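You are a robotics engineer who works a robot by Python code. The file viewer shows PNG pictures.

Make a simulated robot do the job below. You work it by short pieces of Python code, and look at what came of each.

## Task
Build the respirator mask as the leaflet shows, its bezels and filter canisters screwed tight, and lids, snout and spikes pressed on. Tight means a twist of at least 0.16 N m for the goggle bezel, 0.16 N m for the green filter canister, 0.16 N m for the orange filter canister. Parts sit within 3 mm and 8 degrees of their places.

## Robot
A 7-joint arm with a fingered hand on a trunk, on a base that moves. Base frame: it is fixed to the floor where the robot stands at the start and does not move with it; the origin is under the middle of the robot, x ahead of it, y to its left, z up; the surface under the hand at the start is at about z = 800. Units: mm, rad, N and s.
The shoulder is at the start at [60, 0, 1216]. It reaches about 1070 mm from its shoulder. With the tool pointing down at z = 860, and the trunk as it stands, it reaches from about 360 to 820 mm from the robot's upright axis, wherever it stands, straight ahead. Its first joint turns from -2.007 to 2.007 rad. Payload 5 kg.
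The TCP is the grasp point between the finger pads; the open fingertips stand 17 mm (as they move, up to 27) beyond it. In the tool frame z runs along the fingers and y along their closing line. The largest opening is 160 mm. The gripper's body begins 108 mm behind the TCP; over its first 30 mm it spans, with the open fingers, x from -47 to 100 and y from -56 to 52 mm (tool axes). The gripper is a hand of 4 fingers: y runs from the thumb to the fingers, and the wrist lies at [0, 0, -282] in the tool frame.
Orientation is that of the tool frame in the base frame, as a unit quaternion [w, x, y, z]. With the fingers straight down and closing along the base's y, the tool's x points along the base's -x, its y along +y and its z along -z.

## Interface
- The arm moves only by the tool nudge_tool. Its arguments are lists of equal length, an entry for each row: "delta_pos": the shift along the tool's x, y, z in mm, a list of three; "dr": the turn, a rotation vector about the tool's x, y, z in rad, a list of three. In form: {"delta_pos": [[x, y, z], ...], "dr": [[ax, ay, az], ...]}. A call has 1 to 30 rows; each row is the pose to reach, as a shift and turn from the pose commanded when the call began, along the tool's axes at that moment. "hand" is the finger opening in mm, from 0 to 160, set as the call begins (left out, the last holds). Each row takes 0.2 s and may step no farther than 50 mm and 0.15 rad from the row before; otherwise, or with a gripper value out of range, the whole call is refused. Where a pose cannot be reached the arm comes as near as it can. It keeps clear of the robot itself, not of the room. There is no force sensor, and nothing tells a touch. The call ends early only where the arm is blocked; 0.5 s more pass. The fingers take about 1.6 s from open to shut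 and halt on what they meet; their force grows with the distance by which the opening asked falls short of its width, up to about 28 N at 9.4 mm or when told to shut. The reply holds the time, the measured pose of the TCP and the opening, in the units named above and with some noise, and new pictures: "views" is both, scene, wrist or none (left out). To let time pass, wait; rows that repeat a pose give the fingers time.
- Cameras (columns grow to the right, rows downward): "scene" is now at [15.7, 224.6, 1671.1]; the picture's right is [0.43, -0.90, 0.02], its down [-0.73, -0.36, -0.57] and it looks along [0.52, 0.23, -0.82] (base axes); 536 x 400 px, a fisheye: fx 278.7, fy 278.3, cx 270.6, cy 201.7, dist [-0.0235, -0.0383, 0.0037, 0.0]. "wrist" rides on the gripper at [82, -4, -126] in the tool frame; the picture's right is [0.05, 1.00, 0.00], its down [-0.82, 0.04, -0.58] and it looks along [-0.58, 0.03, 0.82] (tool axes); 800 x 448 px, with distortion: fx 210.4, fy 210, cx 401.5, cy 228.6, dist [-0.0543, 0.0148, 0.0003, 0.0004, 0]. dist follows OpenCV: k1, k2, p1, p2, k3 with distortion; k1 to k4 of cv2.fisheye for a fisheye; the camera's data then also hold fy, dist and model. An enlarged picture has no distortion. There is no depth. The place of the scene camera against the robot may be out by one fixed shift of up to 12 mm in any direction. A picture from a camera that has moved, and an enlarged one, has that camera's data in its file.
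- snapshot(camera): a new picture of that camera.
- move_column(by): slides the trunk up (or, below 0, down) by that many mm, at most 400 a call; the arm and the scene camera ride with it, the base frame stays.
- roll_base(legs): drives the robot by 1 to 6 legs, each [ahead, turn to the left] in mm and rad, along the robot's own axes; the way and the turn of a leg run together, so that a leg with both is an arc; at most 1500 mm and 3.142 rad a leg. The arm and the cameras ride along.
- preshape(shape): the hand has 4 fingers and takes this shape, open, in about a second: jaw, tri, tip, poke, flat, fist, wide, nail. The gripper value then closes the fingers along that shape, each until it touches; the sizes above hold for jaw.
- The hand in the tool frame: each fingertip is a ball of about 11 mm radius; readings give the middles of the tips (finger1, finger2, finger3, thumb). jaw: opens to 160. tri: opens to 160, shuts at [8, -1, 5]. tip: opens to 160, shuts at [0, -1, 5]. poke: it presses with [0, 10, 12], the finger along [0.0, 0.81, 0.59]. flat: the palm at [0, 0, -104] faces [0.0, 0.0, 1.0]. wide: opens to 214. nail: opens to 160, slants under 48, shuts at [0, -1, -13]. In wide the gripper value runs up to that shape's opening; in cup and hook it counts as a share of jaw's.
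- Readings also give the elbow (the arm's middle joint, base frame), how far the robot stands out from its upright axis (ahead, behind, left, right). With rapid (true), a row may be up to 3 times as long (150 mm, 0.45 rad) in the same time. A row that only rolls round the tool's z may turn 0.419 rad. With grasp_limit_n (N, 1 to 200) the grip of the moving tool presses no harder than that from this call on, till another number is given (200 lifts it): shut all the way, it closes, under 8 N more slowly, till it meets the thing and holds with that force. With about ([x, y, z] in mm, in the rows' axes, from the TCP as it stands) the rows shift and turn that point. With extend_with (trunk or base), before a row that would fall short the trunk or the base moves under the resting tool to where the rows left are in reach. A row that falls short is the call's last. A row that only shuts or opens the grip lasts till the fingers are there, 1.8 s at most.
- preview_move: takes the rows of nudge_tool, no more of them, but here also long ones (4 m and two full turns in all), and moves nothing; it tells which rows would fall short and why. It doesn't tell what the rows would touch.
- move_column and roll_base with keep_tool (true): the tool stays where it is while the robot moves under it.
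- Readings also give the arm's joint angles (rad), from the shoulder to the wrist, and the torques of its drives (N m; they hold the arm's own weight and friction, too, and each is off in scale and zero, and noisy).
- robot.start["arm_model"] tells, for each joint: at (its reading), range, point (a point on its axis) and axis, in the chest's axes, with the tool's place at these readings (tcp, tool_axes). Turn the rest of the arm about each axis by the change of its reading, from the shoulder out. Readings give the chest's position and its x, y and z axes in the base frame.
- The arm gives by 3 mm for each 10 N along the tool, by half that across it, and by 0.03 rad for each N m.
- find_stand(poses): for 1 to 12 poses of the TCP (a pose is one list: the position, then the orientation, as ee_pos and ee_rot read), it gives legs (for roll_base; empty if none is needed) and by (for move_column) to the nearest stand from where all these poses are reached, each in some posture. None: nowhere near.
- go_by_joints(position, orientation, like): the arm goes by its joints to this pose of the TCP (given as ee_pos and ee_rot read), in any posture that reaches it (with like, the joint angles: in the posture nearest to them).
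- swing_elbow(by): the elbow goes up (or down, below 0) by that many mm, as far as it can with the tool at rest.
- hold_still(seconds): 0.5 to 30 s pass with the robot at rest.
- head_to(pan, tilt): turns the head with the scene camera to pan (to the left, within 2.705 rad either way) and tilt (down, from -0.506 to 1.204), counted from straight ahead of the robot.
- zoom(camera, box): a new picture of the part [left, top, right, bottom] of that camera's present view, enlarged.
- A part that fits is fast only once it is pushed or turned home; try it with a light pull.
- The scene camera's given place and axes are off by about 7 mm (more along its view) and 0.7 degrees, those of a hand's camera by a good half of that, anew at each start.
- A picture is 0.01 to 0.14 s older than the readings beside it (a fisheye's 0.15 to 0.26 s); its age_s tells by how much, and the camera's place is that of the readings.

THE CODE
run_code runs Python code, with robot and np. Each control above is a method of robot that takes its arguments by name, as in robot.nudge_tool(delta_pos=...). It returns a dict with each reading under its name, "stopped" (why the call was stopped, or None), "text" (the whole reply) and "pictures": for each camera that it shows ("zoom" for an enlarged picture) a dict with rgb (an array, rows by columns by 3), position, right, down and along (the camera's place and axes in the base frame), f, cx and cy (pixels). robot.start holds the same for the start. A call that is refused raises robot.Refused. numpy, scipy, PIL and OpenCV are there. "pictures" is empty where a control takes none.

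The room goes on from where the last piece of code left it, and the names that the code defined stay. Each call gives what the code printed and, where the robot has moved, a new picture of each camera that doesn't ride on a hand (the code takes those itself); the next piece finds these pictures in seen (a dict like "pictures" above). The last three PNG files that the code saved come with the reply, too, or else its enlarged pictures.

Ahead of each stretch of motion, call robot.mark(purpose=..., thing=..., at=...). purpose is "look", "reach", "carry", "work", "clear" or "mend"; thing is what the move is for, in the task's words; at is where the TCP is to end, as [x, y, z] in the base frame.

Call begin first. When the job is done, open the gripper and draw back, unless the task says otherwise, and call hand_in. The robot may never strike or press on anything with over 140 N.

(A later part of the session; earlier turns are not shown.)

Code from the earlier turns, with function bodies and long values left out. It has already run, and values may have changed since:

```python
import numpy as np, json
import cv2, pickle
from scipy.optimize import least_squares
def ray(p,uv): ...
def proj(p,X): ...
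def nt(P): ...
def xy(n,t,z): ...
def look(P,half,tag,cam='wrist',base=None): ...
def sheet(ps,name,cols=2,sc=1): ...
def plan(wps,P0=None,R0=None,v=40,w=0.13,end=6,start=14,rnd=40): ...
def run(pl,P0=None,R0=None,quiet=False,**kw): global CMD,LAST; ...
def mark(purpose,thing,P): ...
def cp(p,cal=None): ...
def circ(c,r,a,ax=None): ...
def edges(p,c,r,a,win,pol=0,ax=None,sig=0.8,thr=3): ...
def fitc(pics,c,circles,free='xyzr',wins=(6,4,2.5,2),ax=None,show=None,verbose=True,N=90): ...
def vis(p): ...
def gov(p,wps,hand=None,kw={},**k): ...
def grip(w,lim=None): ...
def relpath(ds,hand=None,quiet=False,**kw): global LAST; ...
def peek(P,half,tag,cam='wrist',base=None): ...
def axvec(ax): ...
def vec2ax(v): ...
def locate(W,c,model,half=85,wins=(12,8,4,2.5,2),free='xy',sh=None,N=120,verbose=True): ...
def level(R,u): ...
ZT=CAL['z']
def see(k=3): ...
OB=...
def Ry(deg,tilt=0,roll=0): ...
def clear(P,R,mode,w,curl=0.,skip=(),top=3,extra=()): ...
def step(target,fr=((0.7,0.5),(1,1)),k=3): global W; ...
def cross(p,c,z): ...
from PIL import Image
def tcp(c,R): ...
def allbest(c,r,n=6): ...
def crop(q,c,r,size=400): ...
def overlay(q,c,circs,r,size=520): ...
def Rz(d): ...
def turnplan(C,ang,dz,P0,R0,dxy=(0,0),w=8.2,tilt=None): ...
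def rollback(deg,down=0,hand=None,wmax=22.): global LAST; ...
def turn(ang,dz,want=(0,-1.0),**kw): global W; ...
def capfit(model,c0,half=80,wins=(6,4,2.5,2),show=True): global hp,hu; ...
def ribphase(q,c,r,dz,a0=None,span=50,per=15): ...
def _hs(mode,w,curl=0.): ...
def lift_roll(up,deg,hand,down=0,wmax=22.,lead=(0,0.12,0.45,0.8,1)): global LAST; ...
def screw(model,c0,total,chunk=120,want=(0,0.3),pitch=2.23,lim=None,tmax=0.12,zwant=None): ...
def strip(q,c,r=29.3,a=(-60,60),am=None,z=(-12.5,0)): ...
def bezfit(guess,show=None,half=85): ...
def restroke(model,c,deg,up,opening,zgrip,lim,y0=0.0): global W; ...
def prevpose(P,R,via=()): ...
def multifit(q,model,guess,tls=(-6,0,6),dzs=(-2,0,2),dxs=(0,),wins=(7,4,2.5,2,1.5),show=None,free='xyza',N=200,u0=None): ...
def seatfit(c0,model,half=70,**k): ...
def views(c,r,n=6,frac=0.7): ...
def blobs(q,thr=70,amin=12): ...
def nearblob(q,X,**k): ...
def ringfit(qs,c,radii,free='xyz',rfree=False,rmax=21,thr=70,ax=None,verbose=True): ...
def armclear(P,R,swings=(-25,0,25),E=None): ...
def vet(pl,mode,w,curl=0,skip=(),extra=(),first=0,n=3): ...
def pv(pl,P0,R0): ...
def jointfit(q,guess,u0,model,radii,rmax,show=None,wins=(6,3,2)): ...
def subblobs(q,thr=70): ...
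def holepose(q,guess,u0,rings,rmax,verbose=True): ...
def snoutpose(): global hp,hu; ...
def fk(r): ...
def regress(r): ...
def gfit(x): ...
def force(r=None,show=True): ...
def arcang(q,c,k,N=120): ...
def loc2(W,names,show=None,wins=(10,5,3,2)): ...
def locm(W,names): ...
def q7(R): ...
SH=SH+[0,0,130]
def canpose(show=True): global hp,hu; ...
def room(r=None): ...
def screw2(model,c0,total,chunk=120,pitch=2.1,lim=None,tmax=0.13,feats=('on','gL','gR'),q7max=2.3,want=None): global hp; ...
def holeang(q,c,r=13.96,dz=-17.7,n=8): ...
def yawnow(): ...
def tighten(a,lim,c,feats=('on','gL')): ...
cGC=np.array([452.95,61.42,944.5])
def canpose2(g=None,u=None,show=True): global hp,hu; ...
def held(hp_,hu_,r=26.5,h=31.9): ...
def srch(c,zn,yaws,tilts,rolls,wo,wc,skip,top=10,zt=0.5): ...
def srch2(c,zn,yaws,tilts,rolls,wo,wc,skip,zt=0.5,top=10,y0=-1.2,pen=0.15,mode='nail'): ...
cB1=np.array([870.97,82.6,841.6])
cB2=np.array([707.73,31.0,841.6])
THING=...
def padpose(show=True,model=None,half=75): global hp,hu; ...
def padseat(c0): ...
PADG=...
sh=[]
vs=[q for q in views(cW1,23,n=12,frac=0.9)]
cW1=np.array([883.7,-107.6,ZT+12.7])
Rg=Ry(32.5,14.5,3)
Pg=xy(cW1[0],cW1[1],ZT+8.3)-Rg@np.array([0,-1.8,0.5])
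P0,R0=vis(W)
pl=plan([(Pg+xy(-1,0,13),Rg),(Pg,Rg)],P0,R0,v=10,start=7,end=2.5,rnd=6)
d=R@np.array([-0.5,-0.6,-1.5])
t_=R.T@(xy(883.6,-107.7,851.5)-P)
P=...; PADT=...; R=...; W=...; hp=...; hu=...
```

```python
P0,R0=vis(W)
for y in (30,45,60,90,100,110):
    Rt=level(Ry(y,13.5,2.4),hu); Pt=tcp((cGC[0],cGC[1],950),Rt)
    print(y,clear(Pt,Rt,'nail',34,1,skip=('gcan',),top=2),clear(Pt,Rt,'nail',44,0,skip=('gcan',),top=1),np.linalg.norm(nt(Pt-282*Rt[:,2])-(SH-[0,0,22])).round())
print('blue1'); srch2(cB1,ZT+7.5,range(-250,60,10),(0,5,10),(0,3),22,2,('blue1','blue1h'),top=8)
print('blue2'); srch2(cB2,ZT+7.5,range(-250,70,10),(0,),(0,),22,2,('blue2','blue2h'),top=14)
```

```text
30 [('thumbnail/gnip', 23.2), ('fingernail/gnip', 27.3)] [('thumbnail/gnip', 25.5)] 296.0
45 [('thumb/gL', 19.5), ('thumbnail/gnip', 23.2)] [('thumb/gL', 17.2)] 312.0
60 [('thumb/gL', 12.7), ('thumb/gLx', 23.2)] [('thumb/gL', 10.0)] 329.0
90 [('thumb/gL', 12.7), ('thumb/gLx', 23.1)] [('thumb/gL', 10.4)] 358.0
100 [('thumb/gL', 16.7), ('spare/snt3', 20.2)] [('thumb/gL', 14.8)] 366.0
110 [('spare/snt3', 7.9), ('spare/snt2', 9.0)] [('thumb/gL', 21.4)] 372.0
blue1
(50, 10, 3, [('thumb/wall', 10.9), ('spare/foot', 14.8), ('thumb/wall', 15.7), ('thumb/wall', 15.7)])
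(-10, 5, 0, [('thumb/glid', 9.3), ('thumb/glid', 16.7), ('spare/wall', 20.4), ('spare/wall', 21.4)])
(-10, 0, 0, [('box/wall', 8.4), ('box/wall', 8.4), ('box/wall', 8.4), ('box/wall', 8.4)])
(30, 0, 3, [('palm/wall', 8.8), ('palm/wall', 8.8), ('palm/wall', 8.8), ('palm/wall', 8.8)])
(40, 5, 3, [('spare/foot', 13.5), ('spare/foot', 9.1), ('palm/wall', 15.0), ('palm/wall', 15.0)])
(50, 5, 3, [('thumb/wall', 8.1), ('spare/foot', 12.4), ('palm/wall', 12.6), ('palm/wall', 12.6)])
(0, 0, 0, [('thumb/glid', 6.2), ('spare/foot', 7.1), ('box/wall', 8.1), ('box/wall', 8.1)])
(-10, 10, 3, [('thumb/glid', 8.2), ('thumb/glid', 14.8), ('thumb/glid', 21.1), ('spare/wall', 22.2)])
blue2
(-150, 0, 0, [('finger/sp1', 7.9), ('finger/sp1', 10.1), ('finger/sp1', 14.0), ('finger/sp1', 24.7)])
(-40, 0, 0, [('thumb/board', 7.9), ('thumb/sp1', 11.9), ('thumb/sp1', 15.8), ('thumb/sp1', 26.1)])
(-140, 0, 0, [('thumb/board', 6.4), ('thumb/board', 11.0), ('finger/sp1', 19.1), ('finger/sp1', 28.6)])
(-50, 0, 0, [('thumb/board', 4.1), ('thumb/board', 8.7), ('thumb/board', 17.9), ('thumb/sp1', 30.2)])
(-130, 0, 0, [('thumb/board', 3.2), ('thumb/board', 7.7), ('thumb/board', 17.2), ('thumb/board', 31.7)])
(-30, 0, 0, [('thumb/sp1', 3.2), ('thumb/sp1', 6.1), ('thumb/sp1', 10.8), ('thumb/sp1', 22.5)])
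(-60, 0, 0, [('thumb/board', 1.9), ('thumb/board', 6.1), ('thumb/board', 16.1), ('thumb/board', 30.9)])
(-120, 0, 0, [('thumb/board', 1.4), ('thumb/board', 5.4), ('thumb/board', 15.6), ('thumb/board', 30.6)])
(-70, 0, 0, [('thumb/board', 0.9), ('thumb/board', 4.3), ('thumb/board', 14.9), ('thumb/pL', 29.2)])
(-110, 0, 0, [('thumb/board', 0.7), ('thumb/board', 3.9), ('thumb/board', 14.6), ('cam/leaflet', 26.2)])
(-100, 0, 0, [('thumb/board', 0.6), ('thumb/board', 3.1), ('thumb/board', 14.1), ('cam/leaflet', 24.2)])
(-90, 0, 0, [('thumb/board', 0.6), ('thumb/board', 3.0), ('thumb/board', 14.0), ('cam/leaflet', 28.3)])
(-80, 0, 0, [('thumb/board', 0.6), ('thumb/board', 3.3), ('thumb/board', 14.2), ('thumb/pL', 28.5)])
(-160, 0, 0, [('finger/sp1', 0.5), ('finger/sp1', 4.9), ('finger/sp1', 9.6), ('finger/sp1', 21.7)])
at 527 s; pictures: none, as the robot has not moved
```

```python
Rt=level(Ry(45,13.5,2.4),hu); Pt=tcp((cGC[0],cGC[1],965.5),Rt)
wps=[(xy(800,-80,935),level(Ry(33,13.5,2.4),hu)),(xy(660,-10,995),level(Ry(37,13.5,2.4),hu)),(Pt+xy(35,-8,26),Rt),(Pt,Rt)]
pl=plan(wps,P0,R0,v=30,w=0.1,start=7,end=5,rnd=30)
if vet(pl,'nail',36,curl=1,extra=held(hp,hu,22.2,13),n=4)>5 and pv(pl,P0,R0):
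    run(pl,P0,R0); W=see(); loc2(W,('gL','gR','oc'),wins=(16,10,5,3,2)); b=padpose(model=PADT); print('bottom',b,'off',b-cGC); force()
```

```text
20 rows [(('held/gcan', 8.0), 19), (('held/gcan', 10.9), 18), (('held/gcan', 16.1), 17), (('held/gcan', 25.1), 16)] arm/leaflet 237.9
every row is in reach
t 531.1 ntz [452.1  59.9 964.8] yaw 45.8 zax [ 133.  204. -970.] grip 33.4 tips [[29.7, 100.2, 0.8], [-0.3, 26.9, -11.1], [-30.3, 100.5, 1.9], [0.3, -30.8, -13.8]] 
   q [1.792, 1.162, 1.124, 2.489, -1.756, 0.883, -2.082] tau [-1.25, -19.61, 10.71, 1.0, 0.22, -0.22, -0.03] trunk [-933.0, 57.0] stopped None
loc 27 specks, good 27 shift [ 1.3 -1.4 -0.6] [ 1.   0.4 -1.1] sd [0.12, 0.08, 0.12]
vis ntz [452.7  60.4 965.3] yaw 45.8 zax [ 132.  203. -970.]
loc2 [('gL', 23), ('gL', 12), ('gR', 58), ('gR', 45)] inl 0.89 shift [-0.  -0.1 -0.1] [ 0.  -0.1 -0.2]
vis ntz [452.7  60.3 965.2] yaw 45.8 zax [ 132.  203. -970.]
centre [453.88, 60.3, 968.18] r,dz [(22.15, 0.0), (22.15, -11.55), (20.98, 1.2), (20.98, 1.2)] tilt deg [-3.3 -1.4] n 410 inl 0.99 mad 0.17
  tool [-1.54, -0.69, -2.74] [-0.181, 0.073, -0.981]
bottom [454.6  60.6 955.5] off [ 1.7 -0.8 11. ]
   force on world [-1.1, -0.6, 4.1] twist 0.00
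at 531 s; pictures: scene, a.png
```

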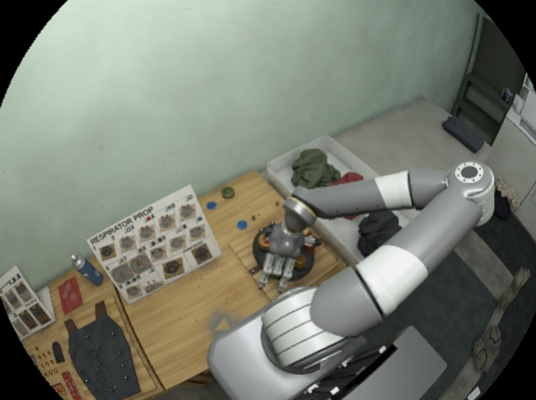

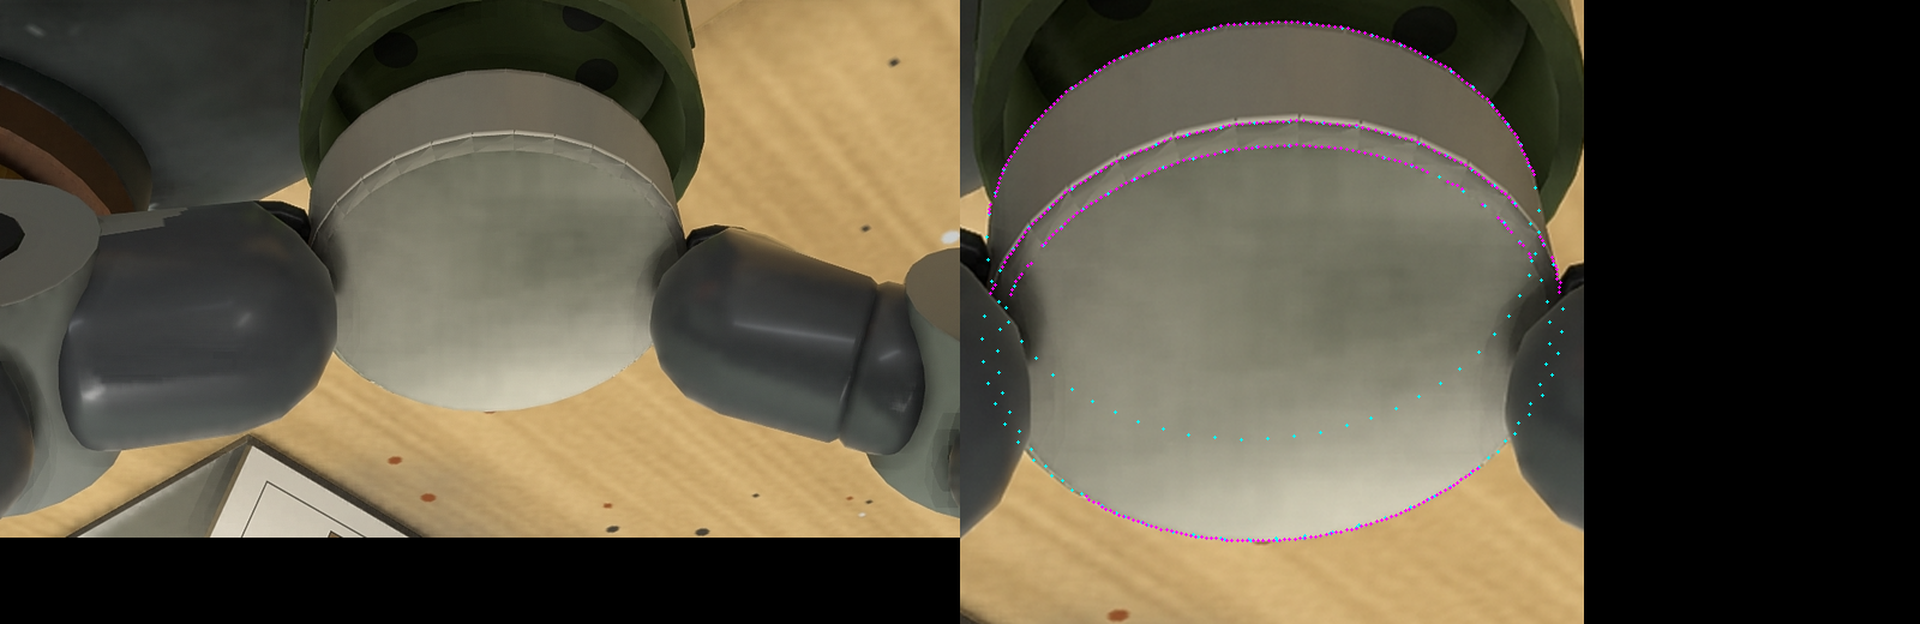

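```python
P,R=vis(W); Rt=level(R,hu); gov(W,[(tcp((cGC[0],cGC[1],959.6),Rt),Rt)],v=5,start=3,end=2)
W=see(); loc2(W,('gL','gR'),wins=(10,5,3,2)); b=padpose(model=PADT); print('off',b-cGC); F,tw=force()
```

```text
t 532.4 ntz [452.6  61.  956.5] yaw 45.5 zax [  79.  171. -982.] grip 33.4 tips [[29.7, 100.2, 0.8], [-0.3, 26.9, -11.1], [-30.3, 100.5, 1.9], [0.3, -30.8, -13.8]] 
   q [1.714, 1.154, 1.096, 2.471, -1.78, 0.922, -2.028] tau [-1.17, -20.17, 10.23, 0.72, 0.01, -0.09, -0.03] trunk [-933.0, 57.0] stopped None
loc 29 specks, good 29 shift [ 0.8 -1.  -0.2] [ 0.5 -0.4  0.3] sd [0.09, 0.07, 0.09]
vis ntz [452.5  61.5 956.2] yaw 45.6 zax [  79.  172. -982.]
loc2 [('gL', 22), ('gL', 2), ('gR', 58), ('gR', 46)] inl 0.95 shift [-0.1 -0.1 -0.1] [-0.2 -0.1 -0. ]
vis ntz [452.4  61.4 956.1] yaw 45.6 zax [  79.  172. -982.]
centre [453.81, 61.49, 958.97] r,dz [(22.15, 0.0), (22.15, -11.55), (20.98, 1.2), (20.98, 1.2)] tilt deg [-0.3  0.4] n 420 inl 0.99 mad 0.17
  tool [-1.55, -0.7, -2.71] [-0.178, 0.073, -0.981]
off [ 0.9 -0.   1.8]
   force on world [-0.7, -1.1, 2.3] twist -0.00
at 532 s; pictures: scene, a.png
```

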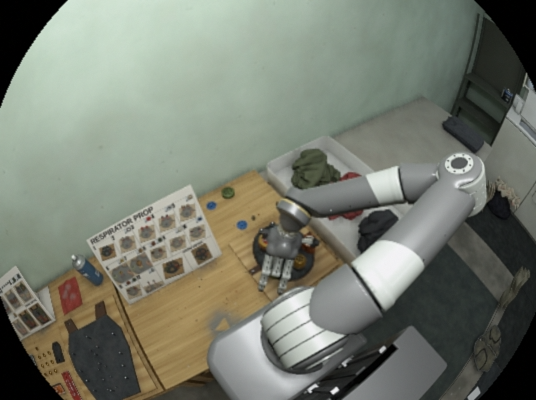

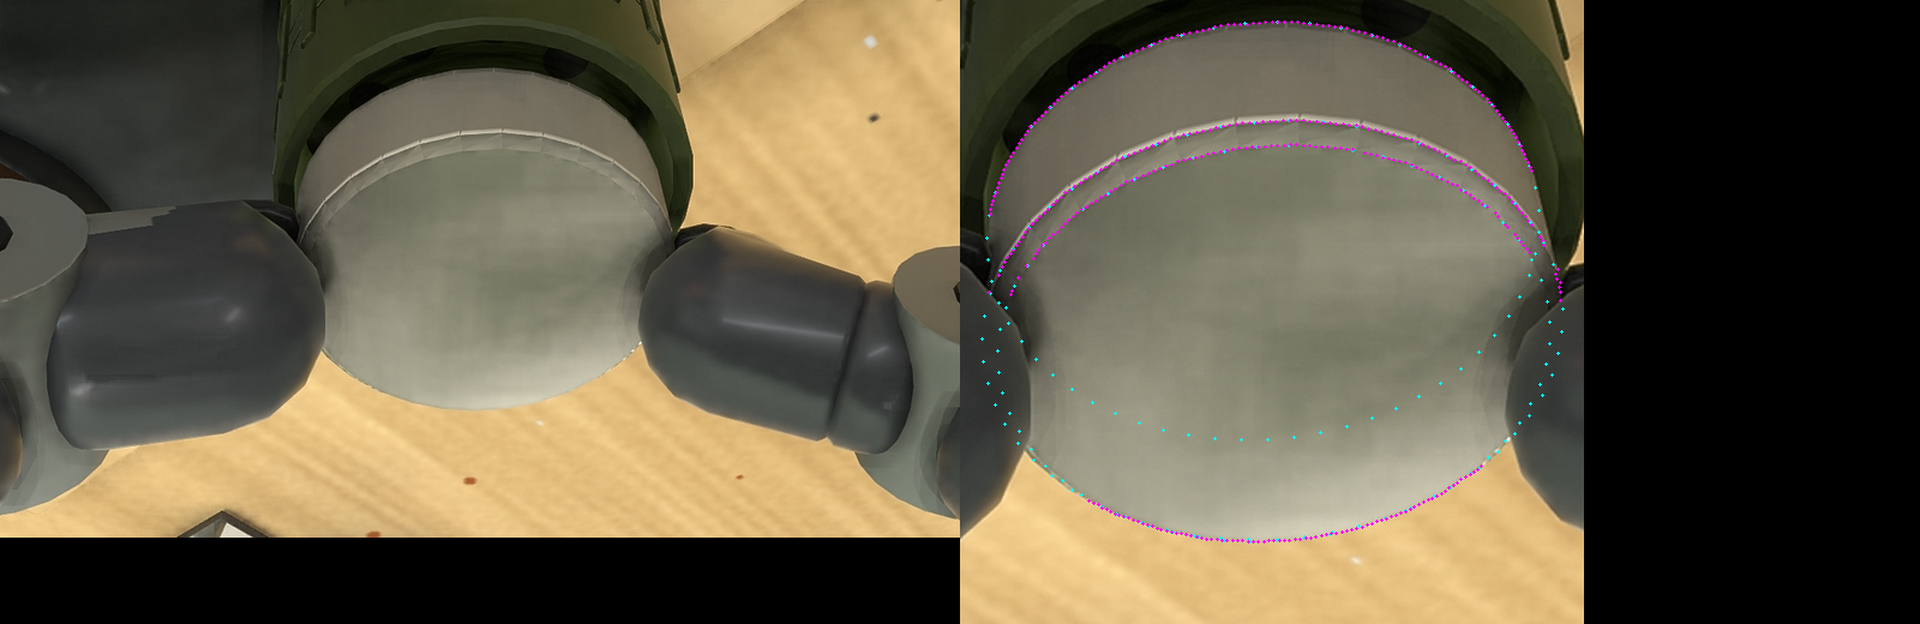

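```python
hp0=hp.copy(); hu0=hu.copy()
off=step((cGC[0],cGC[1],952.3),fr=((0.8,0.05),(0.8,0.4),(0.8,0.75),(0.8,1))); loc2(W,('gL','gR'),wins=(10,5,3,2)); b=padpose(model=[PADT[i] for i in (0,2,3)]); print('off',b-cGC); F,tw=force()
if np.hypot(*(b-cGC)[:2])<1.4 and b[2]<942 and np.linalg.norm(hu-hu0)<0.04:
    mark('clear',THING,vis(W)[0]+[0,0,35])
    relpath([(0,0,0),(0,0,0),(0,0,0.5),(0,0,4),(0,0,14),(0,0,26),(0,0,35)],hand=44,grasp_limit_n=200); W=see(); loc2(W,('gL','gR','gc'),wins=(10,5,3,2)); padseat(cGC)
```

```text
t 533.5 ntz [452.6  61.9 949.1] yaw 45.6 zax [  78.  175. -982.] grip 33.5 tips [[29.7, 100.2, 0.8], [-0.3, 26.9, -11.1], [-30.3, 100.5, 1.9], [0.3, -30.8, -13.8]] 
   q [1.709, 1.178, 1.077, 2.464, -1.817, 0.927, -2.016] tau [-1.04, -20.54, 10.79, 1.47, 0.14, -0.18, -0.03] trunk [-933.0, 57.0] stopped None
loc 26 specks, good 26 shift [ 1.1  0.4 -0.2] [ 0.1  0.3 -0.8] sd [0.1, 0.07, 0.1]
vis ntz [452.2  61.1 949. ] yaw 45.5 zax [  78.  172. -982.]
   held point [453.54, 61.2, 951.88] off [0.59, -0.22, -0.42]
loc2 [('gL', 13), ('gL', 11), ('gR', 59), ('gR', 45)] inl 0.93 shift [-0.  -0.1 -0.1] [-0.2 -0.1 -0.1]
vis ntz [452.2  61.  948.9] yaw 45.5 zax [  79.  172. -982.]
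centre [453.69, 61.01, 951.67] r,dz [(22.15, 0.0), (20.98, 1.2), (20.98, 1.2)] tilt deg [-0.   0.2] n 288 inl 0.99 mad 0.15
  tool [-1.6, -0.89, -2.57] [-0.18, 0.068, -0.981]
off [ 0.7 -0.5 -5.5]
   force on world [-0.9, -0.8, 4.7] twist -0.01
t 536.3 ntz [450.1  62.7 984.8] yaw 45.6 zax [  78.  175. -982.] grip 41.7 tips [[29.7, 125.2, -15.7], [-0.4, 32.9, -10.9], [-30.1, 123.7, -15.2], [-0.2, -34.9, -13.6]] 
   q [1.756, 1.11, 1.176, 2.492, -1.698, 0.948, -2.077] tau [-1.25, -18.83, 10.0, -0.15, 0.22, -0.23, -0.07] trunk [-933.0, 57.0] stopped None
loc 39 specks, good 39 shift [-0.9 -0.4 -0.5] [ 0.5 -0.8 -0.3] sd [0.1, 0.07, 0.1]
vis ntz [451.2  62.  984.5] yaw 45.6 zax [  78.  171. -982.]
loc2 [('gL', 25), ('gL', 16), ('gR', 57), ('gR', 45), ('gc', 50), ('gc', 60), ('gc', 33)] inl 0.86 shift [ 0.  -0.2 -0.3] [-0.3 -0.4  0.3]
vis ntz [451.3  61.9 984.2] yaw 45.6 zax [  78.  171. -982.]
centre [452.95, 61.42, 938.9] r,dz [(22.15, 0.0)]  n 75 inl 0.52 mad 0.78
at 536 s; pictures: scene, a.png
```

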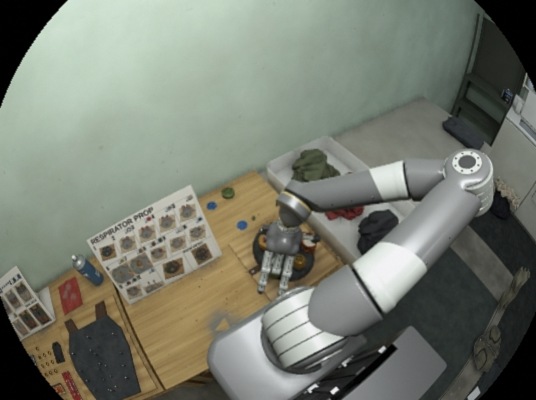

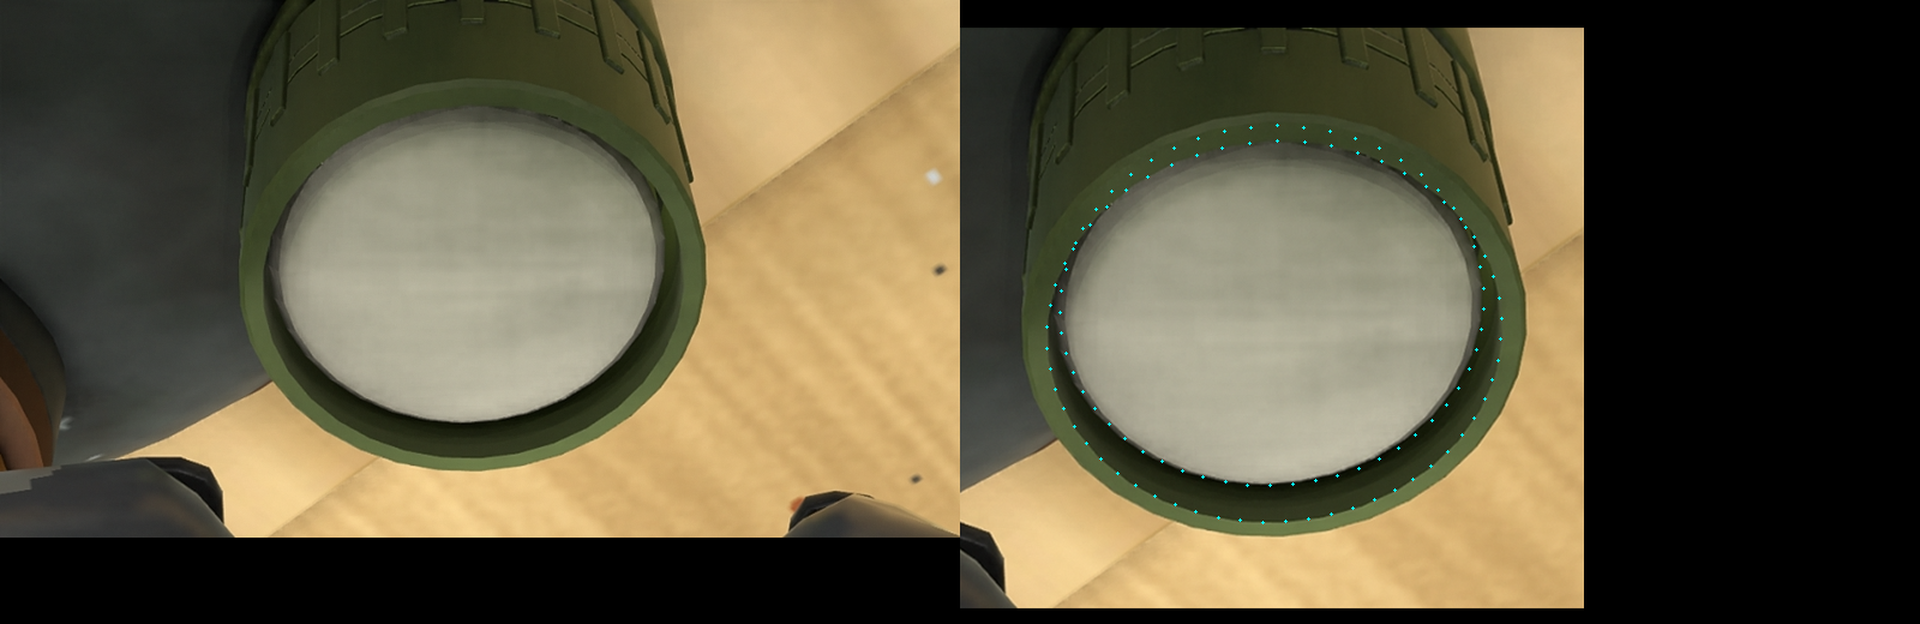

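```python
vs=views(cB1,24,n=2,frac=0.95)
try: print(ringfit(vs,cB1,[14.4],free='xyz',rfree=True))
except Exception as e: print('ringfit',e)
THING='blue retainer'
Rg=Ry(-10,4); Pg=xy(cB1[0],cB1[1],ZT+7.6)-Rg@np.array([0,-1.5,0.5])
P0,R0=vis(W)
pl=plan([(xy(600,0,1000),Ry(20,5)),(xy(770,-25,965),Ry(-3,4)),(xy(858,0,925),Rg),(Pg+xy(-1,-8,24),Rg)],P0,R0,v=38,w=0.13,start=10,end=6,rnd=35)
if vet(pl,'nail',30,n=4)>7 and pv(pl,P0,R0):
    mark('reach',THING,Pg); run(pl,P0,R0,hand=19.); W=see()
    q=cp(look(xy(*cB1),70,W['tag'],base=W)); P,R=vis(W)
    hp,hu=holepose(q,R.T@(xy(*cB1)-P),R.T@np.array([0,0,1.]),[(14.4,9)],19); sheet([q,W],'a.png')
```

```text
[(387, 'w107', [786.0, 37.0, 1058.0]), (364, 'w22', [888.0, 110.0, 987.0])]
ring [871.01, 82.58, 841.88] [14.46] n 24 mad 0.05 max 9.26
(array([871. ,  82.6, 841.9]), array([14.5]), array([0., 0.]))
18 rows [(('spare/wall', 19.1), 17), (('spare/wall', 19.7), 16), (('spare/wall', 20.9), 15), (('spare/wall', 22.9), 14)] arm/leaflet 55.8
every row is in reach
t 540.9 ntz [872.7  73.6 871. ] yaw -10.1 zax [  67.   -3. -998.] grip 17.4 tips [[30.3, 123.1, -14.8], [-0.2, 19.9, -11.6], [-29.7, 125.6, -14.8], [0.1, -21.9, -14.6]] 
   q [0.649, 1.532, 1.019, 1.093, -1.627, 1.229, -1.388] tau [-1.0, -35.96, 12.21, -3.25, 0.0, -0.03, -0.08] trunk [-933.0, 57.0] stopped None
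loc 10 specks, good 10 shift [-1.  -0.3  0.6] [ 0.3 -0.6  0.9] sd [0.1, 0.07, 0.08]
vis ntz [872.3  74.9 871.7] yaw -10.1 zax [  67.   -4. -998.]
holes 9 rms px 0.10 centre [870.68, 82.55, 842.29] tilt [0.03, -0.02] in tool [4.85, 7.05, 29.19] [-0.067, 0.007, -0.998]
at 541 s; pictures: scene, a.png
```

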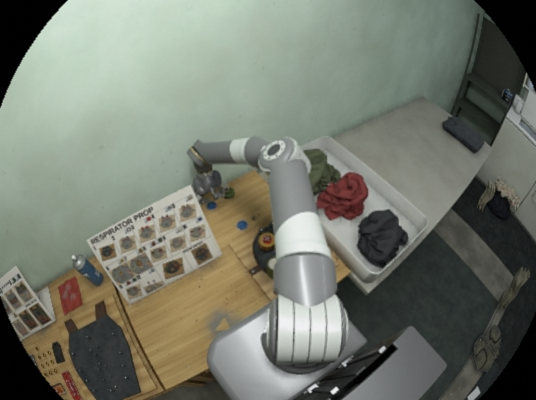

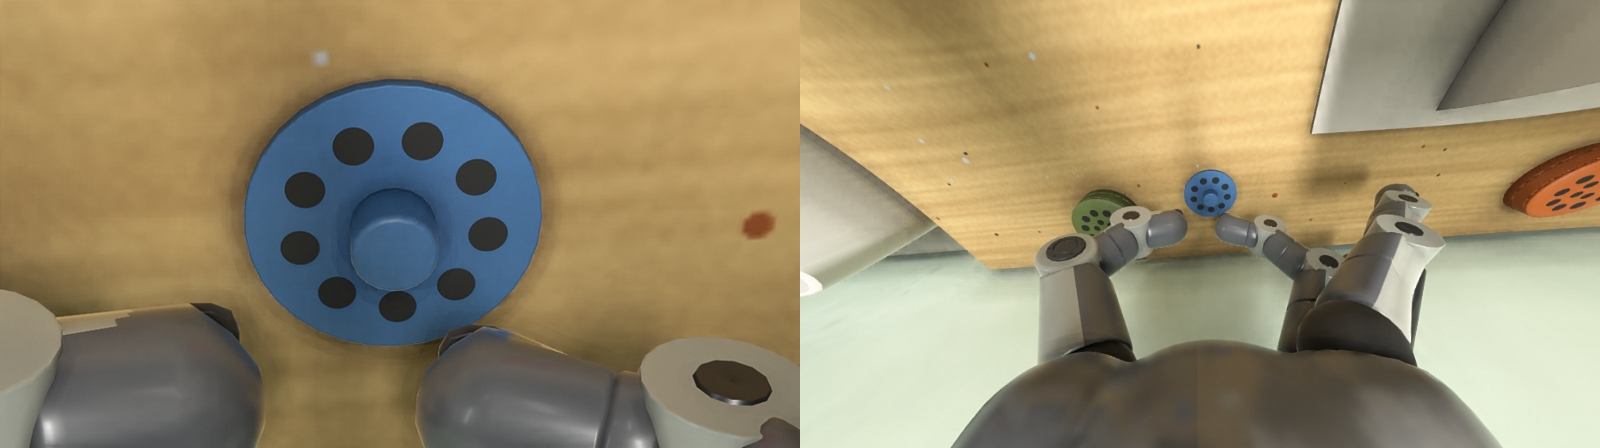

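```python
RR=[(14.46,9)]
def retpose(show=True,half=70):
    global hp,hu
    P,R=vis(W); q=cp(peek(P+R@hp,half,W['tag'],base=W)); hp,hu=holepose(q,hp,hu,RR,19)
    if show:
        im=q['rgb'].copy(); ax=vec2ax(R@hu)
        for r_,dz in ((22.35,0),(14.46,0),(5.7,8.7)):
            for u in proj(q,circ(P+R@(hp+dz*hu),r_,np.linspace(0,6.283,int(r_*3)),ax)): cv2.circle(im,(int(round(u[0])),int(round(u[1]))),1,(0,255,255),-1)
        Image.fromarray(im).resize((1600,896),Image.LANCZOS).save('a.png')
    return nt(P+R@(hp-3.15*hu))
def retdown(cB,Rg,skip):
    global W,hp,hu
    Pg=xy(cB[0],cB[1],ZT+7.6)-Rg@np.array([0,-1.5,0.5])
    P0,R0=vis(W); pl=plan([(Pg+xy(0,0,12),Rg),(Pg,Rg)],P0,R0,v=10,start=7,end=2.5,rnd=6)
    if vet(pl,'nail',19,n=3,skip=skip)>4 and pv(pl,P0,R0):
        run(pl,P0,R0); W=see(); P,R=vis(W); hp=R.T@(xy(cB[0],cB[1],841.75)-P); hu=R.T@np.array([0,0,1.]); retpose(); force(); print('TCP over table %.1f'%(P[2]-ZT),'knob top in tool',(hp+8.7*hu).round(2))
retdown(cB1,Rg,('blue1','blue1h'))
```

```text
5 rows [(('spare/table', 10.5), 4), (('thumb/glid', 11.5), 3), (('thumb/glid', 13.7), 2)] arm/leaflet 38.9
every row is in reach
t 542.4 ntz [868.9  82.9 845.5] yaw -10.1 zax [  70.  -16. -997.] grip 17.4 tips [[30.3, 123.1, -14.8], [-0.2, 19.9, -11.6], [-29.7, 125.6, -14.8], [0.1, -21.9, -14.6]] 
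   q [0.639, 1.587, 1.031, 1.087, -1.693, 1.213, -1.344] tau [-1.51, -35.54, 11.92, -2.89, -0.05, -0.24, -0.05] trunk [-933.0, 57.0] stopped None
loc 8 specks, good 8 shift [-0.5 -0.2  0.1] [-0.9 -0.5 -1.1] sd [0.08, 0.06, 0.07]
vis ntz [868.5  84.  845. ] yaw -10.1 zax [  68.  -16. -998.]
holes 3 rms px 0.00 centre [871.94, 82.82, 840.32] tilt [0.41, -2.61] in tool [-3.26, -0.51, 4.89] [-0.085, -0.048, -0.995]
   force on world [0.0, -0.2, 2.1] twist -0.00
TCP over table 6.4 knob top in tool [-4.  -0.9 -3.8]
at 542 s; pictures: scene, a.png
```

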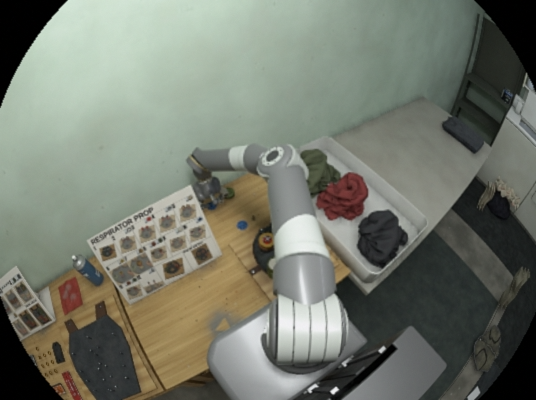

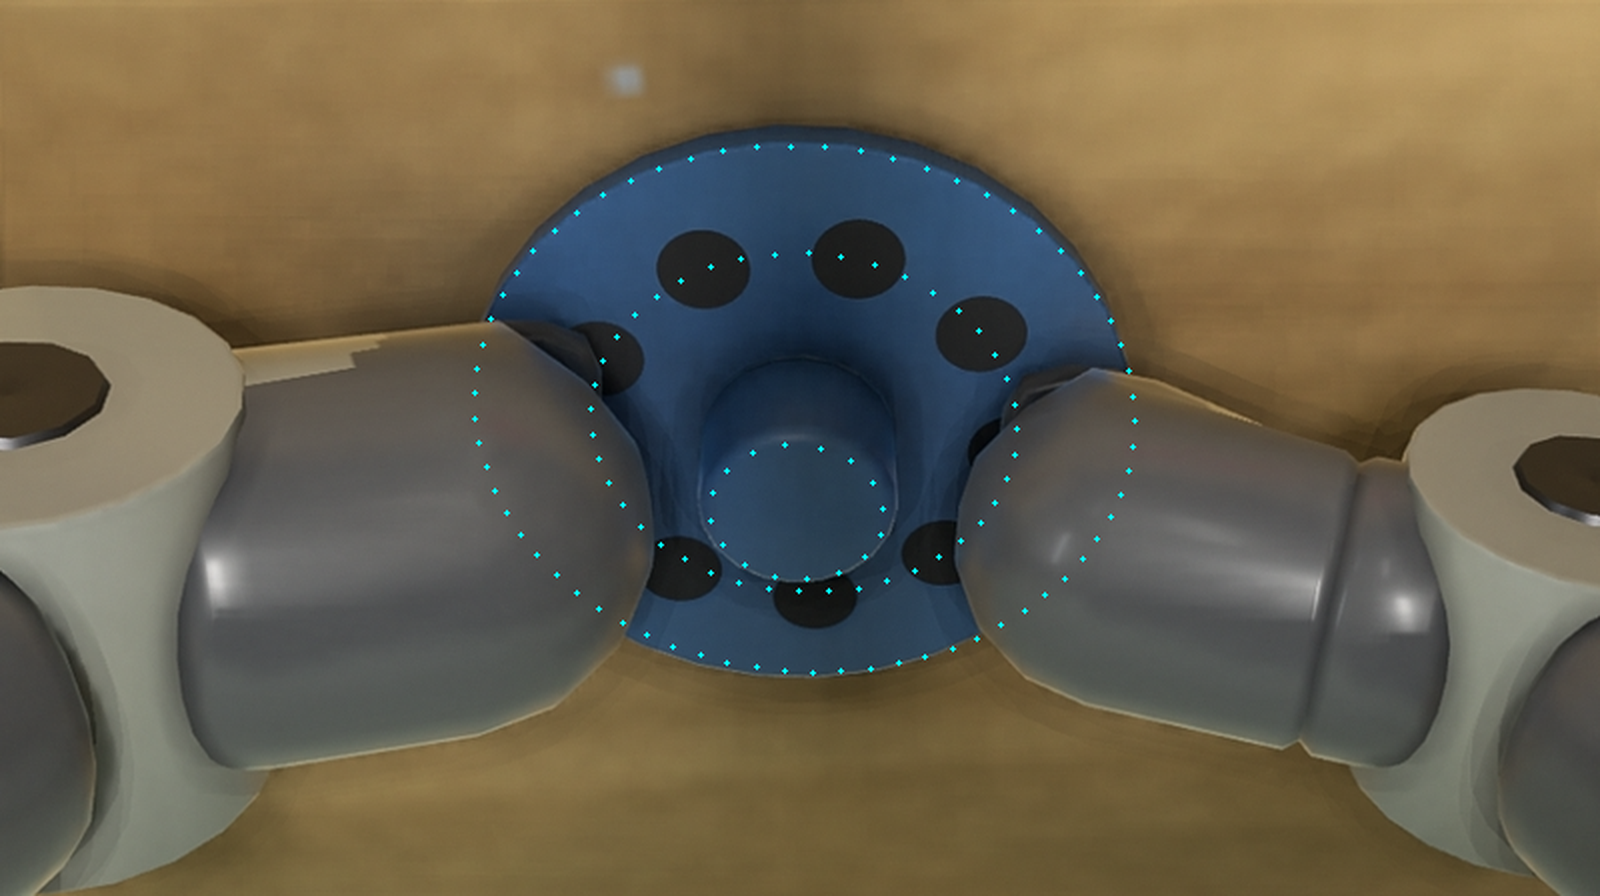

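```python
def platepose(rings,rmax,edges_,half=70,show=True,draw=(),xmax=99,wins=(5,3,2),dzc=0):
    """holes and rim edges of the held plate together; sets hp, hu"""
    global hp,hu
    P,R=vis(W); q=cp(peek(P+R@(hp+[0,0,dzc]),half,W['tag'],base=W)); c=nt(P+R@hp); ax=vec2ax(R@hu); o=q['position']; B=[]; rr=np.array([r for r,_ in rings])
    for b in subblobs(q):
        d=ray(q,b)[0]; nr=axvec(ax); X=o+d*((xy(*c)-o)@nr)/(d@nr); v=X-xy(*c)
        if np.linalg.norm(v)<rmax and abs(np.linalg.norm(v)-rr).min()<3.5 and (R.T@v)[0]<xmax: B.append((b,nt(v)))
    XY=np.array([v[:2] for _,v in B]); k=[int(np.argmin(abs(np.linalg.norm(p)-rr))) for p in XY]; an=np.arctan2(XY[:,1],XY[:,0]); A=np.zeros(len(B))
    for j,(r,m) in enumerate(rings):
        I=[i for i in range(len(B)) if k[i]==j]
        if I:
            p0=np.angle(np.exp(1j*m*an[I]).sum())/m
            for i in I: A[i]=p0+np.round((an[i]-p0)*m/2/np.pi)*2*np.pi/m
    def fh(x): return np.concatenate([proj(q,circ(xy(*(c+x[:3])),rr[k[i]],np.array([A[i]+x[5+k[i]]/10]),ax+x[3:5]/50))[0]-B[i][0] for i in range(len(B))])
    rob=lambda e,s: np.sign(e)*np.sqrt(np.log1p((e/s)**2))*s
    x=least_squares(lambda x:np.r_[rob(fh(x),2),x[:3]*0.1,x[3:5]*0.15,x[5:]*1e-3],np.zeros(5+len(rings))).x
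    for win in wins:
        a2=ax+x[3:5]/50; top=xy(*(c+x[:3])); E=[]
        for kk in edges_:
            e=edges(q,top+kk['dz']*axvec(a2),kk['r'],arcang(q,nt(top),kk),win,0,a2,thr=kk.get('thr',3))
            if len(e[0]): E.append((kk,)+e)
        def fr(x):
            a2=ax+x[3:5]/50; top=xy(*(c+x[:3]))
            return np.concatenate([((proj(q,circ(top+kk['dz']*axvec(a2),kk['r'],a,a2))-u_)*n).sum(1) for kk,u_,n,a in E])
        x=least_squares(lambda x:np.r_[3*rob(fh(x),0.6),rob(fr(x),max(.5,win/4)),x[5:]*1e-3],x).x
    a2=ax+x[3:5]/50; top=xy(*(c+x[:3])); hp=R.T@(top-P); hu=R.T@axvec(a2)
    print(len(B),'holes med %.2f'%np.median(abs(fh(x))),'rim n',len(fr(x)),'inl %.2f'%(abs(fr(x))<0.8).mean(),'at',nt(top).round(2).tolist(),'tilt',np.degrees(a2).round(2).tolist(),'tool',hp.round(2).tolist(),hu.round(3).tolist())
    if show:
        im=q['rgb'].copy()
        for r_,dz in draw:
            for u in proj(q,circ(top+dz*axvec(a2),r_,np.linspace(0,6.283,int(r_*3)),a2)): cv2.circle(im,(int(round(u[0])),int(round(u[1]))),1,(0,255,255),-1)
        Image.fromarray(im).resize((1600,896),Image.LANCZOS).save('a.png')
RE=[dict(r=22.3,dz=-0.15,arc='far',w=50),dict(r=22.4,dz=-3.0,arc='near',w=65)]
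def retpose(show=True,ed=None):
    platepose(RR,19,ed or RE,show=show,draw=((22.35,0),(22.4,-3),(14.46,0),(5.7,8.7))); P,R=vis(W); return nt(P+R@(hp-3.15*hu))
P,R=vis(W); hp=R.T@(xy(cB1[0],cB1[1],841.75)-P); hu=R.T@np.array([0,0,1.]); retpose(show=False)
def retgrip(cB,dest,away):
    global W,hp,hu
    P,R=vis(W); t_=R.T@(xy(cB[0],cB[1],ZT+8.3)-P); print('knob at nail level in tool',t_)
    if abs(t_[0])>1.5 or abs(t_[1]+1.5)>1.5 or abs(t_[2])>1.3:
        relpath([nt(R@((t_-[0,-1.5,0])*0.8))]); W=see(); P,R=vis(W); t_=R.T@(xy(cB[0],cB[1],ZT+8.3)-P); print('now',t_)
    if abs(t_[0])<1.8 and abs(t_[1]+1.5)<2 and abs(t_[2])<1.6:
        hp=R.T@(xy(cB[0],cB[1],841.75)-P); hu=R.T@np.array([0,0,1.]); hp[1]=-1.4
        grip(0,5); mark('carry',THING,xy(dest[0],dest[1],949)); a=np.array(away,float)
        relpath([(0,0,0),(0,0,3),(0,0,10),tuple(a*0.15+[0,0,19]),tuple(a*0.45+[0,0,28]),tuple(a+[0,0,37])]); W=see(); retpose(); force()
retgrip(cB1,cGC,(-2,-15,0))
```

```text
3 holes med 0.31 rim n 64 inl 0.61 at [873.05, 82.37, 839.06] tilt [-1.32, -0.04] tool [-4.34, -0.75, 6.23] [-0.048, -0.009, -0.999]
knob at nail level in tool [-2.8 -0.9 -1.7]
t 543.0 ntz [872.  84. 846.] yaw -10.1 zax [  71.  -14. -997.] grip 17.4 tips [[30.3, 123.1, -14.8], [-0.2, 19.9, -11.6], [-29.7, 125.6, -14.8], [0.1, -21.9, -14.6]] 
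   q [0.632, 1.587, 1.031, 1.075, -1.688, 1.216, -1.353] tau [-1.08, -36.26, 11.94, -2.31, -0.17, -0.11, -0.01] trunk [-933.0, 57.0] stopped None
loc 10 specks, good 10 shift [-1.  -0.7  1.5] [ 0.   1.2 -0.8] sd [0.08, 0.05, 0.06]
vis ntz [871.2  84.  846.1] yaw -10.1 zax [  68.  -16. -998.]
now [-0.1 -1.5 -0.8]
t 544.5 ntz [871.9  84.1 846.4] yaw -10.1 zax [  70.  -16. -997.] grip 4.7 tips [[29.4, 113.0, -5.9], [0.1, 11.9, -12.5], [-29.4, 113.9, -4.5], [-0.1, -15.7, -13.5]] 
   q [0.632, 1.587, 1.031, 1.075, -1.688, 1.216, -1.351] tau [-0.58, -35.7, 11.94, -2.37, -0.16, -0.12, -0.12] trunk [-933.0, 57.0] stopped None
t 546.3 ntz [871.2  69.4 881.5] yaw -10.1 zax [  71.  -14. -997.] grip 4.7 tips [[29.5, 100.0, 2.1], [0.1, 11.9, -12.5], [-29.8, 101.0, 2.2], [-0.1, -15.7, -13.5]] 
   q [0.665, 1.52, 1.035, 1.117, -1.655, 1.246, -1.379] tau [-1.33, -35.59, 12.2, -3.25, -0.14, -0.02, -0.08] trunk [-933.0, 57.0] stopped None
loc 14 specks, good 14 shift [-0.4  0.5  0.2] [-1.5 -0.5  0.9] sd [0.1, 0.07, 0.07]
vis ntz [870.8  70.1 882.2] yaw -10.1 zax [  69.  -15. -998.]
3 holes med 0.29 rim n 52 inl 0.48 at [872.37, 68.16, 875.28] tilt [-0.43, -0.23] tool [-1.36, -1.6, 7.08] [-0.064, -0.008, -0.998]
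   force on world [-0.8, -0.5, 2.4] twist -0.04
at 546 s; pictures: scene, a.png
```

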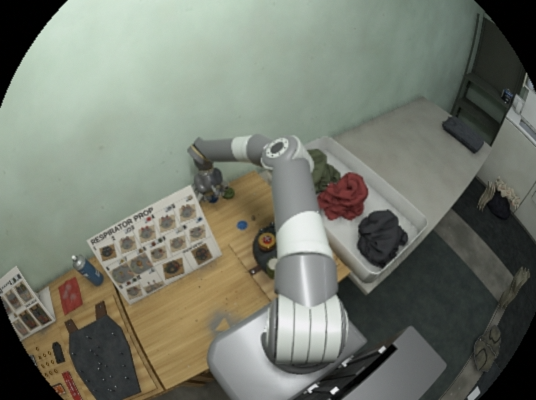

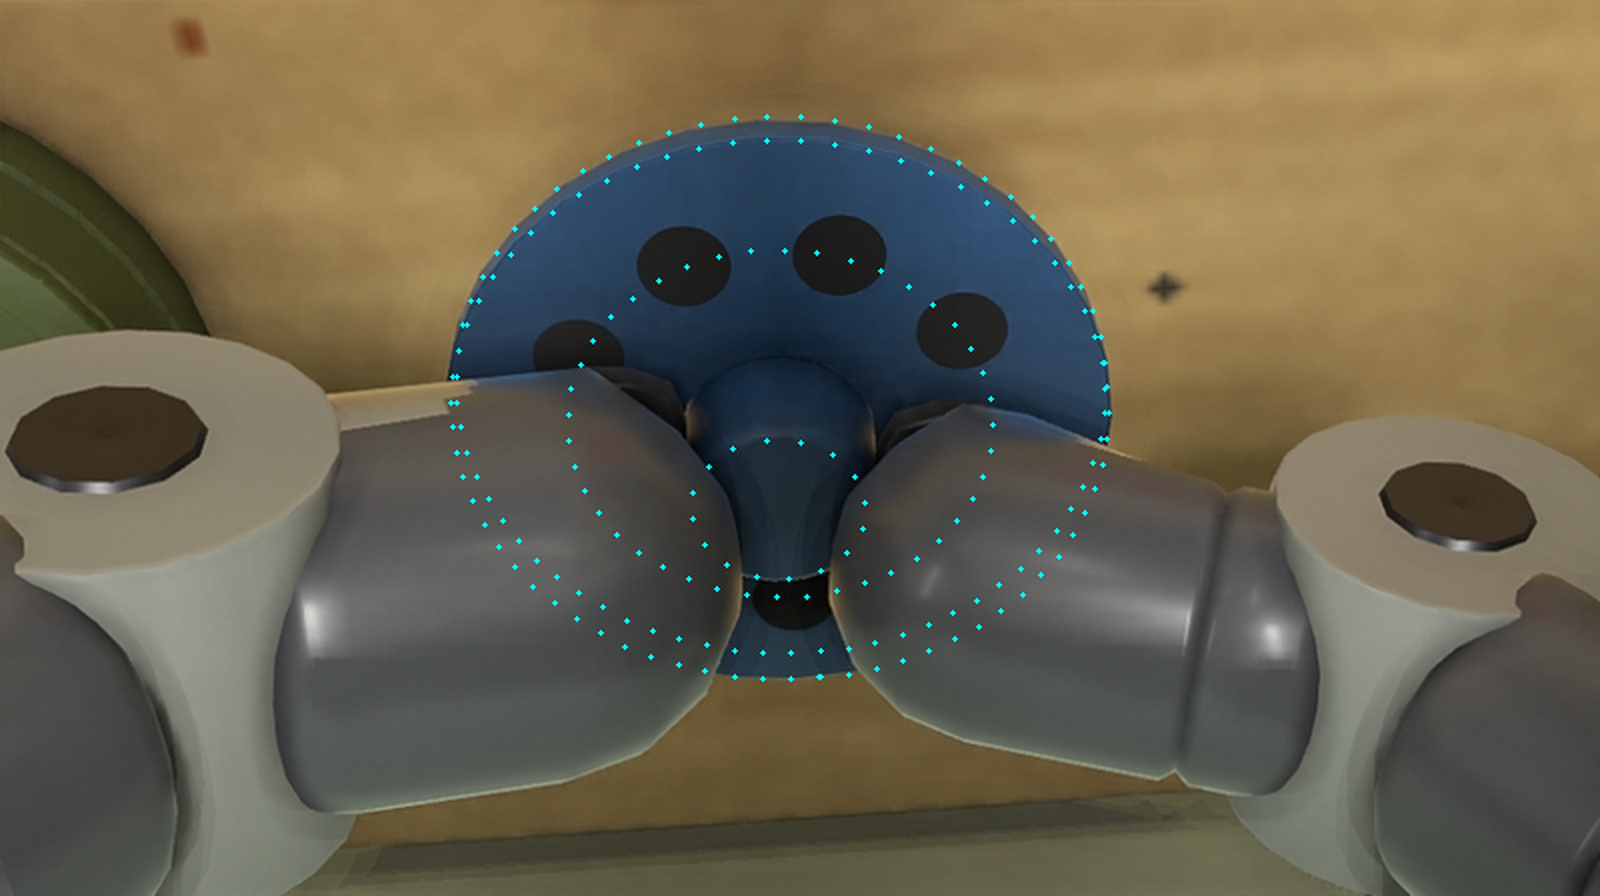

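```python
OB.pop('blue1',None); OB.pop('blue1h',None)
vs=views(cB1,24,n=3,frac=0.95); sh=[]
for q in vs:
    cr=ringfit([q],np.array([871,82.6,841.8]),[14.46],free='xyz',verbose=False)[0]
    M=[dict(r=22.3,dz=-0.15,arc='far',w=50,fr=True),dict(r=22.4,dz=-2.3,arc='near',w=75,fz=True),dict(r=22.4,dz=-0.3,arc='near',w=60,fr=True,thr=2),dict(r=22.4,dz=-0.3,arc=[(0,360)],fr=True,thr=2)]
    fitc([q],cr,M[:3],free='',wins=(3,2,1.5),N=300,show=sh)
sheet(sh,'a.png',cols=3)
```

```text
[(387, 'w107', [786.0, 37.0, 1058.0]), (364, 'w22', [888.0, 110.0, 987.0]), (319, 'w181', [780.0, 85.0, 997.0])]
centre [870.92, 82.61, 842.0] r,dz [(22.23, -0.15), (22.4, -1.78), (22.2, -0.3)]  n 270 inl 0.99 mad 0.26
centre [871.05, 82.54, 841.91] r,dz [(22.24, -0.15), (22.4, 1.93), (22.24, -0.3)]  n 263 inl 0.95 mad 0.28
centre [870.99, 82.55, 841.76] r,dz [(22.26, -0.15), (22.4, -1.93), (22.22, -0.3)]  n 279 inl 0.97 mad 0.21
at 546 s; pictures: a.png
```

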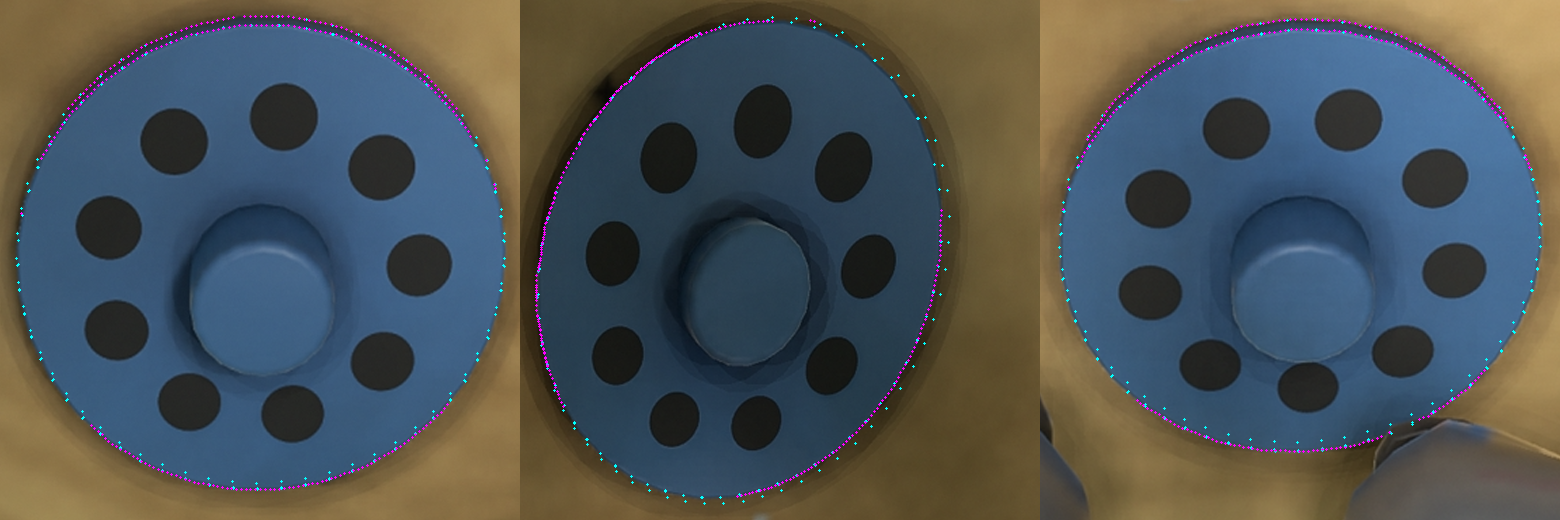

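```python
RE=[dict(r=22.25,dz=-0.15,arc='far',w=13),dict(r=22.27,dz=-2.2,arc='near',w=80),dict(r=22.22,dz=-0.3,arc='near',w=55,thr=2)]
hp=np.array([0.2,-1.5,4.5]); b=retpose()
P0,R0=vis(W)
Rt=level(Ry(15,4),hu); Pt=tcp((cGC[0],cGC[1],956),Rt)
wps=[(xy(858,5,915),R0),(xy(770,-22,965),Ry(-3,4)),(xy(620,0,998),level(Ry(8,4),hu)),(Pt+xy(30,-8,32),Rt),(Pt,Rt)]
pl=plan(wps,P0,R0,v=32,w=0.1,start=7,end=5,rnd=30)
ok=vet(pl,'nail',6,curl=1,extra=held(hp+4*hu,hu,22.3,7.2),n=4)>5 and pv(pl,P0,R0)
```

```text
3 holes med 0.48 rim n 95 inl 0.76 at [870.84, 68.25, 877.41] tilt [0.5, 0.85] tool [0.0, -1.79, 4.84] [-0.076, 0.013, -0.997]
21 rows [(('held/gcan', 8.3), 20), (('held/gcan', 11.8), 19), (('held/gcan', 18.0), 18), (('box/wall', 21.4), 0)] arm/leaflet 70.3
every row is in reach
at 546 s; pictures: scene, a.png
```

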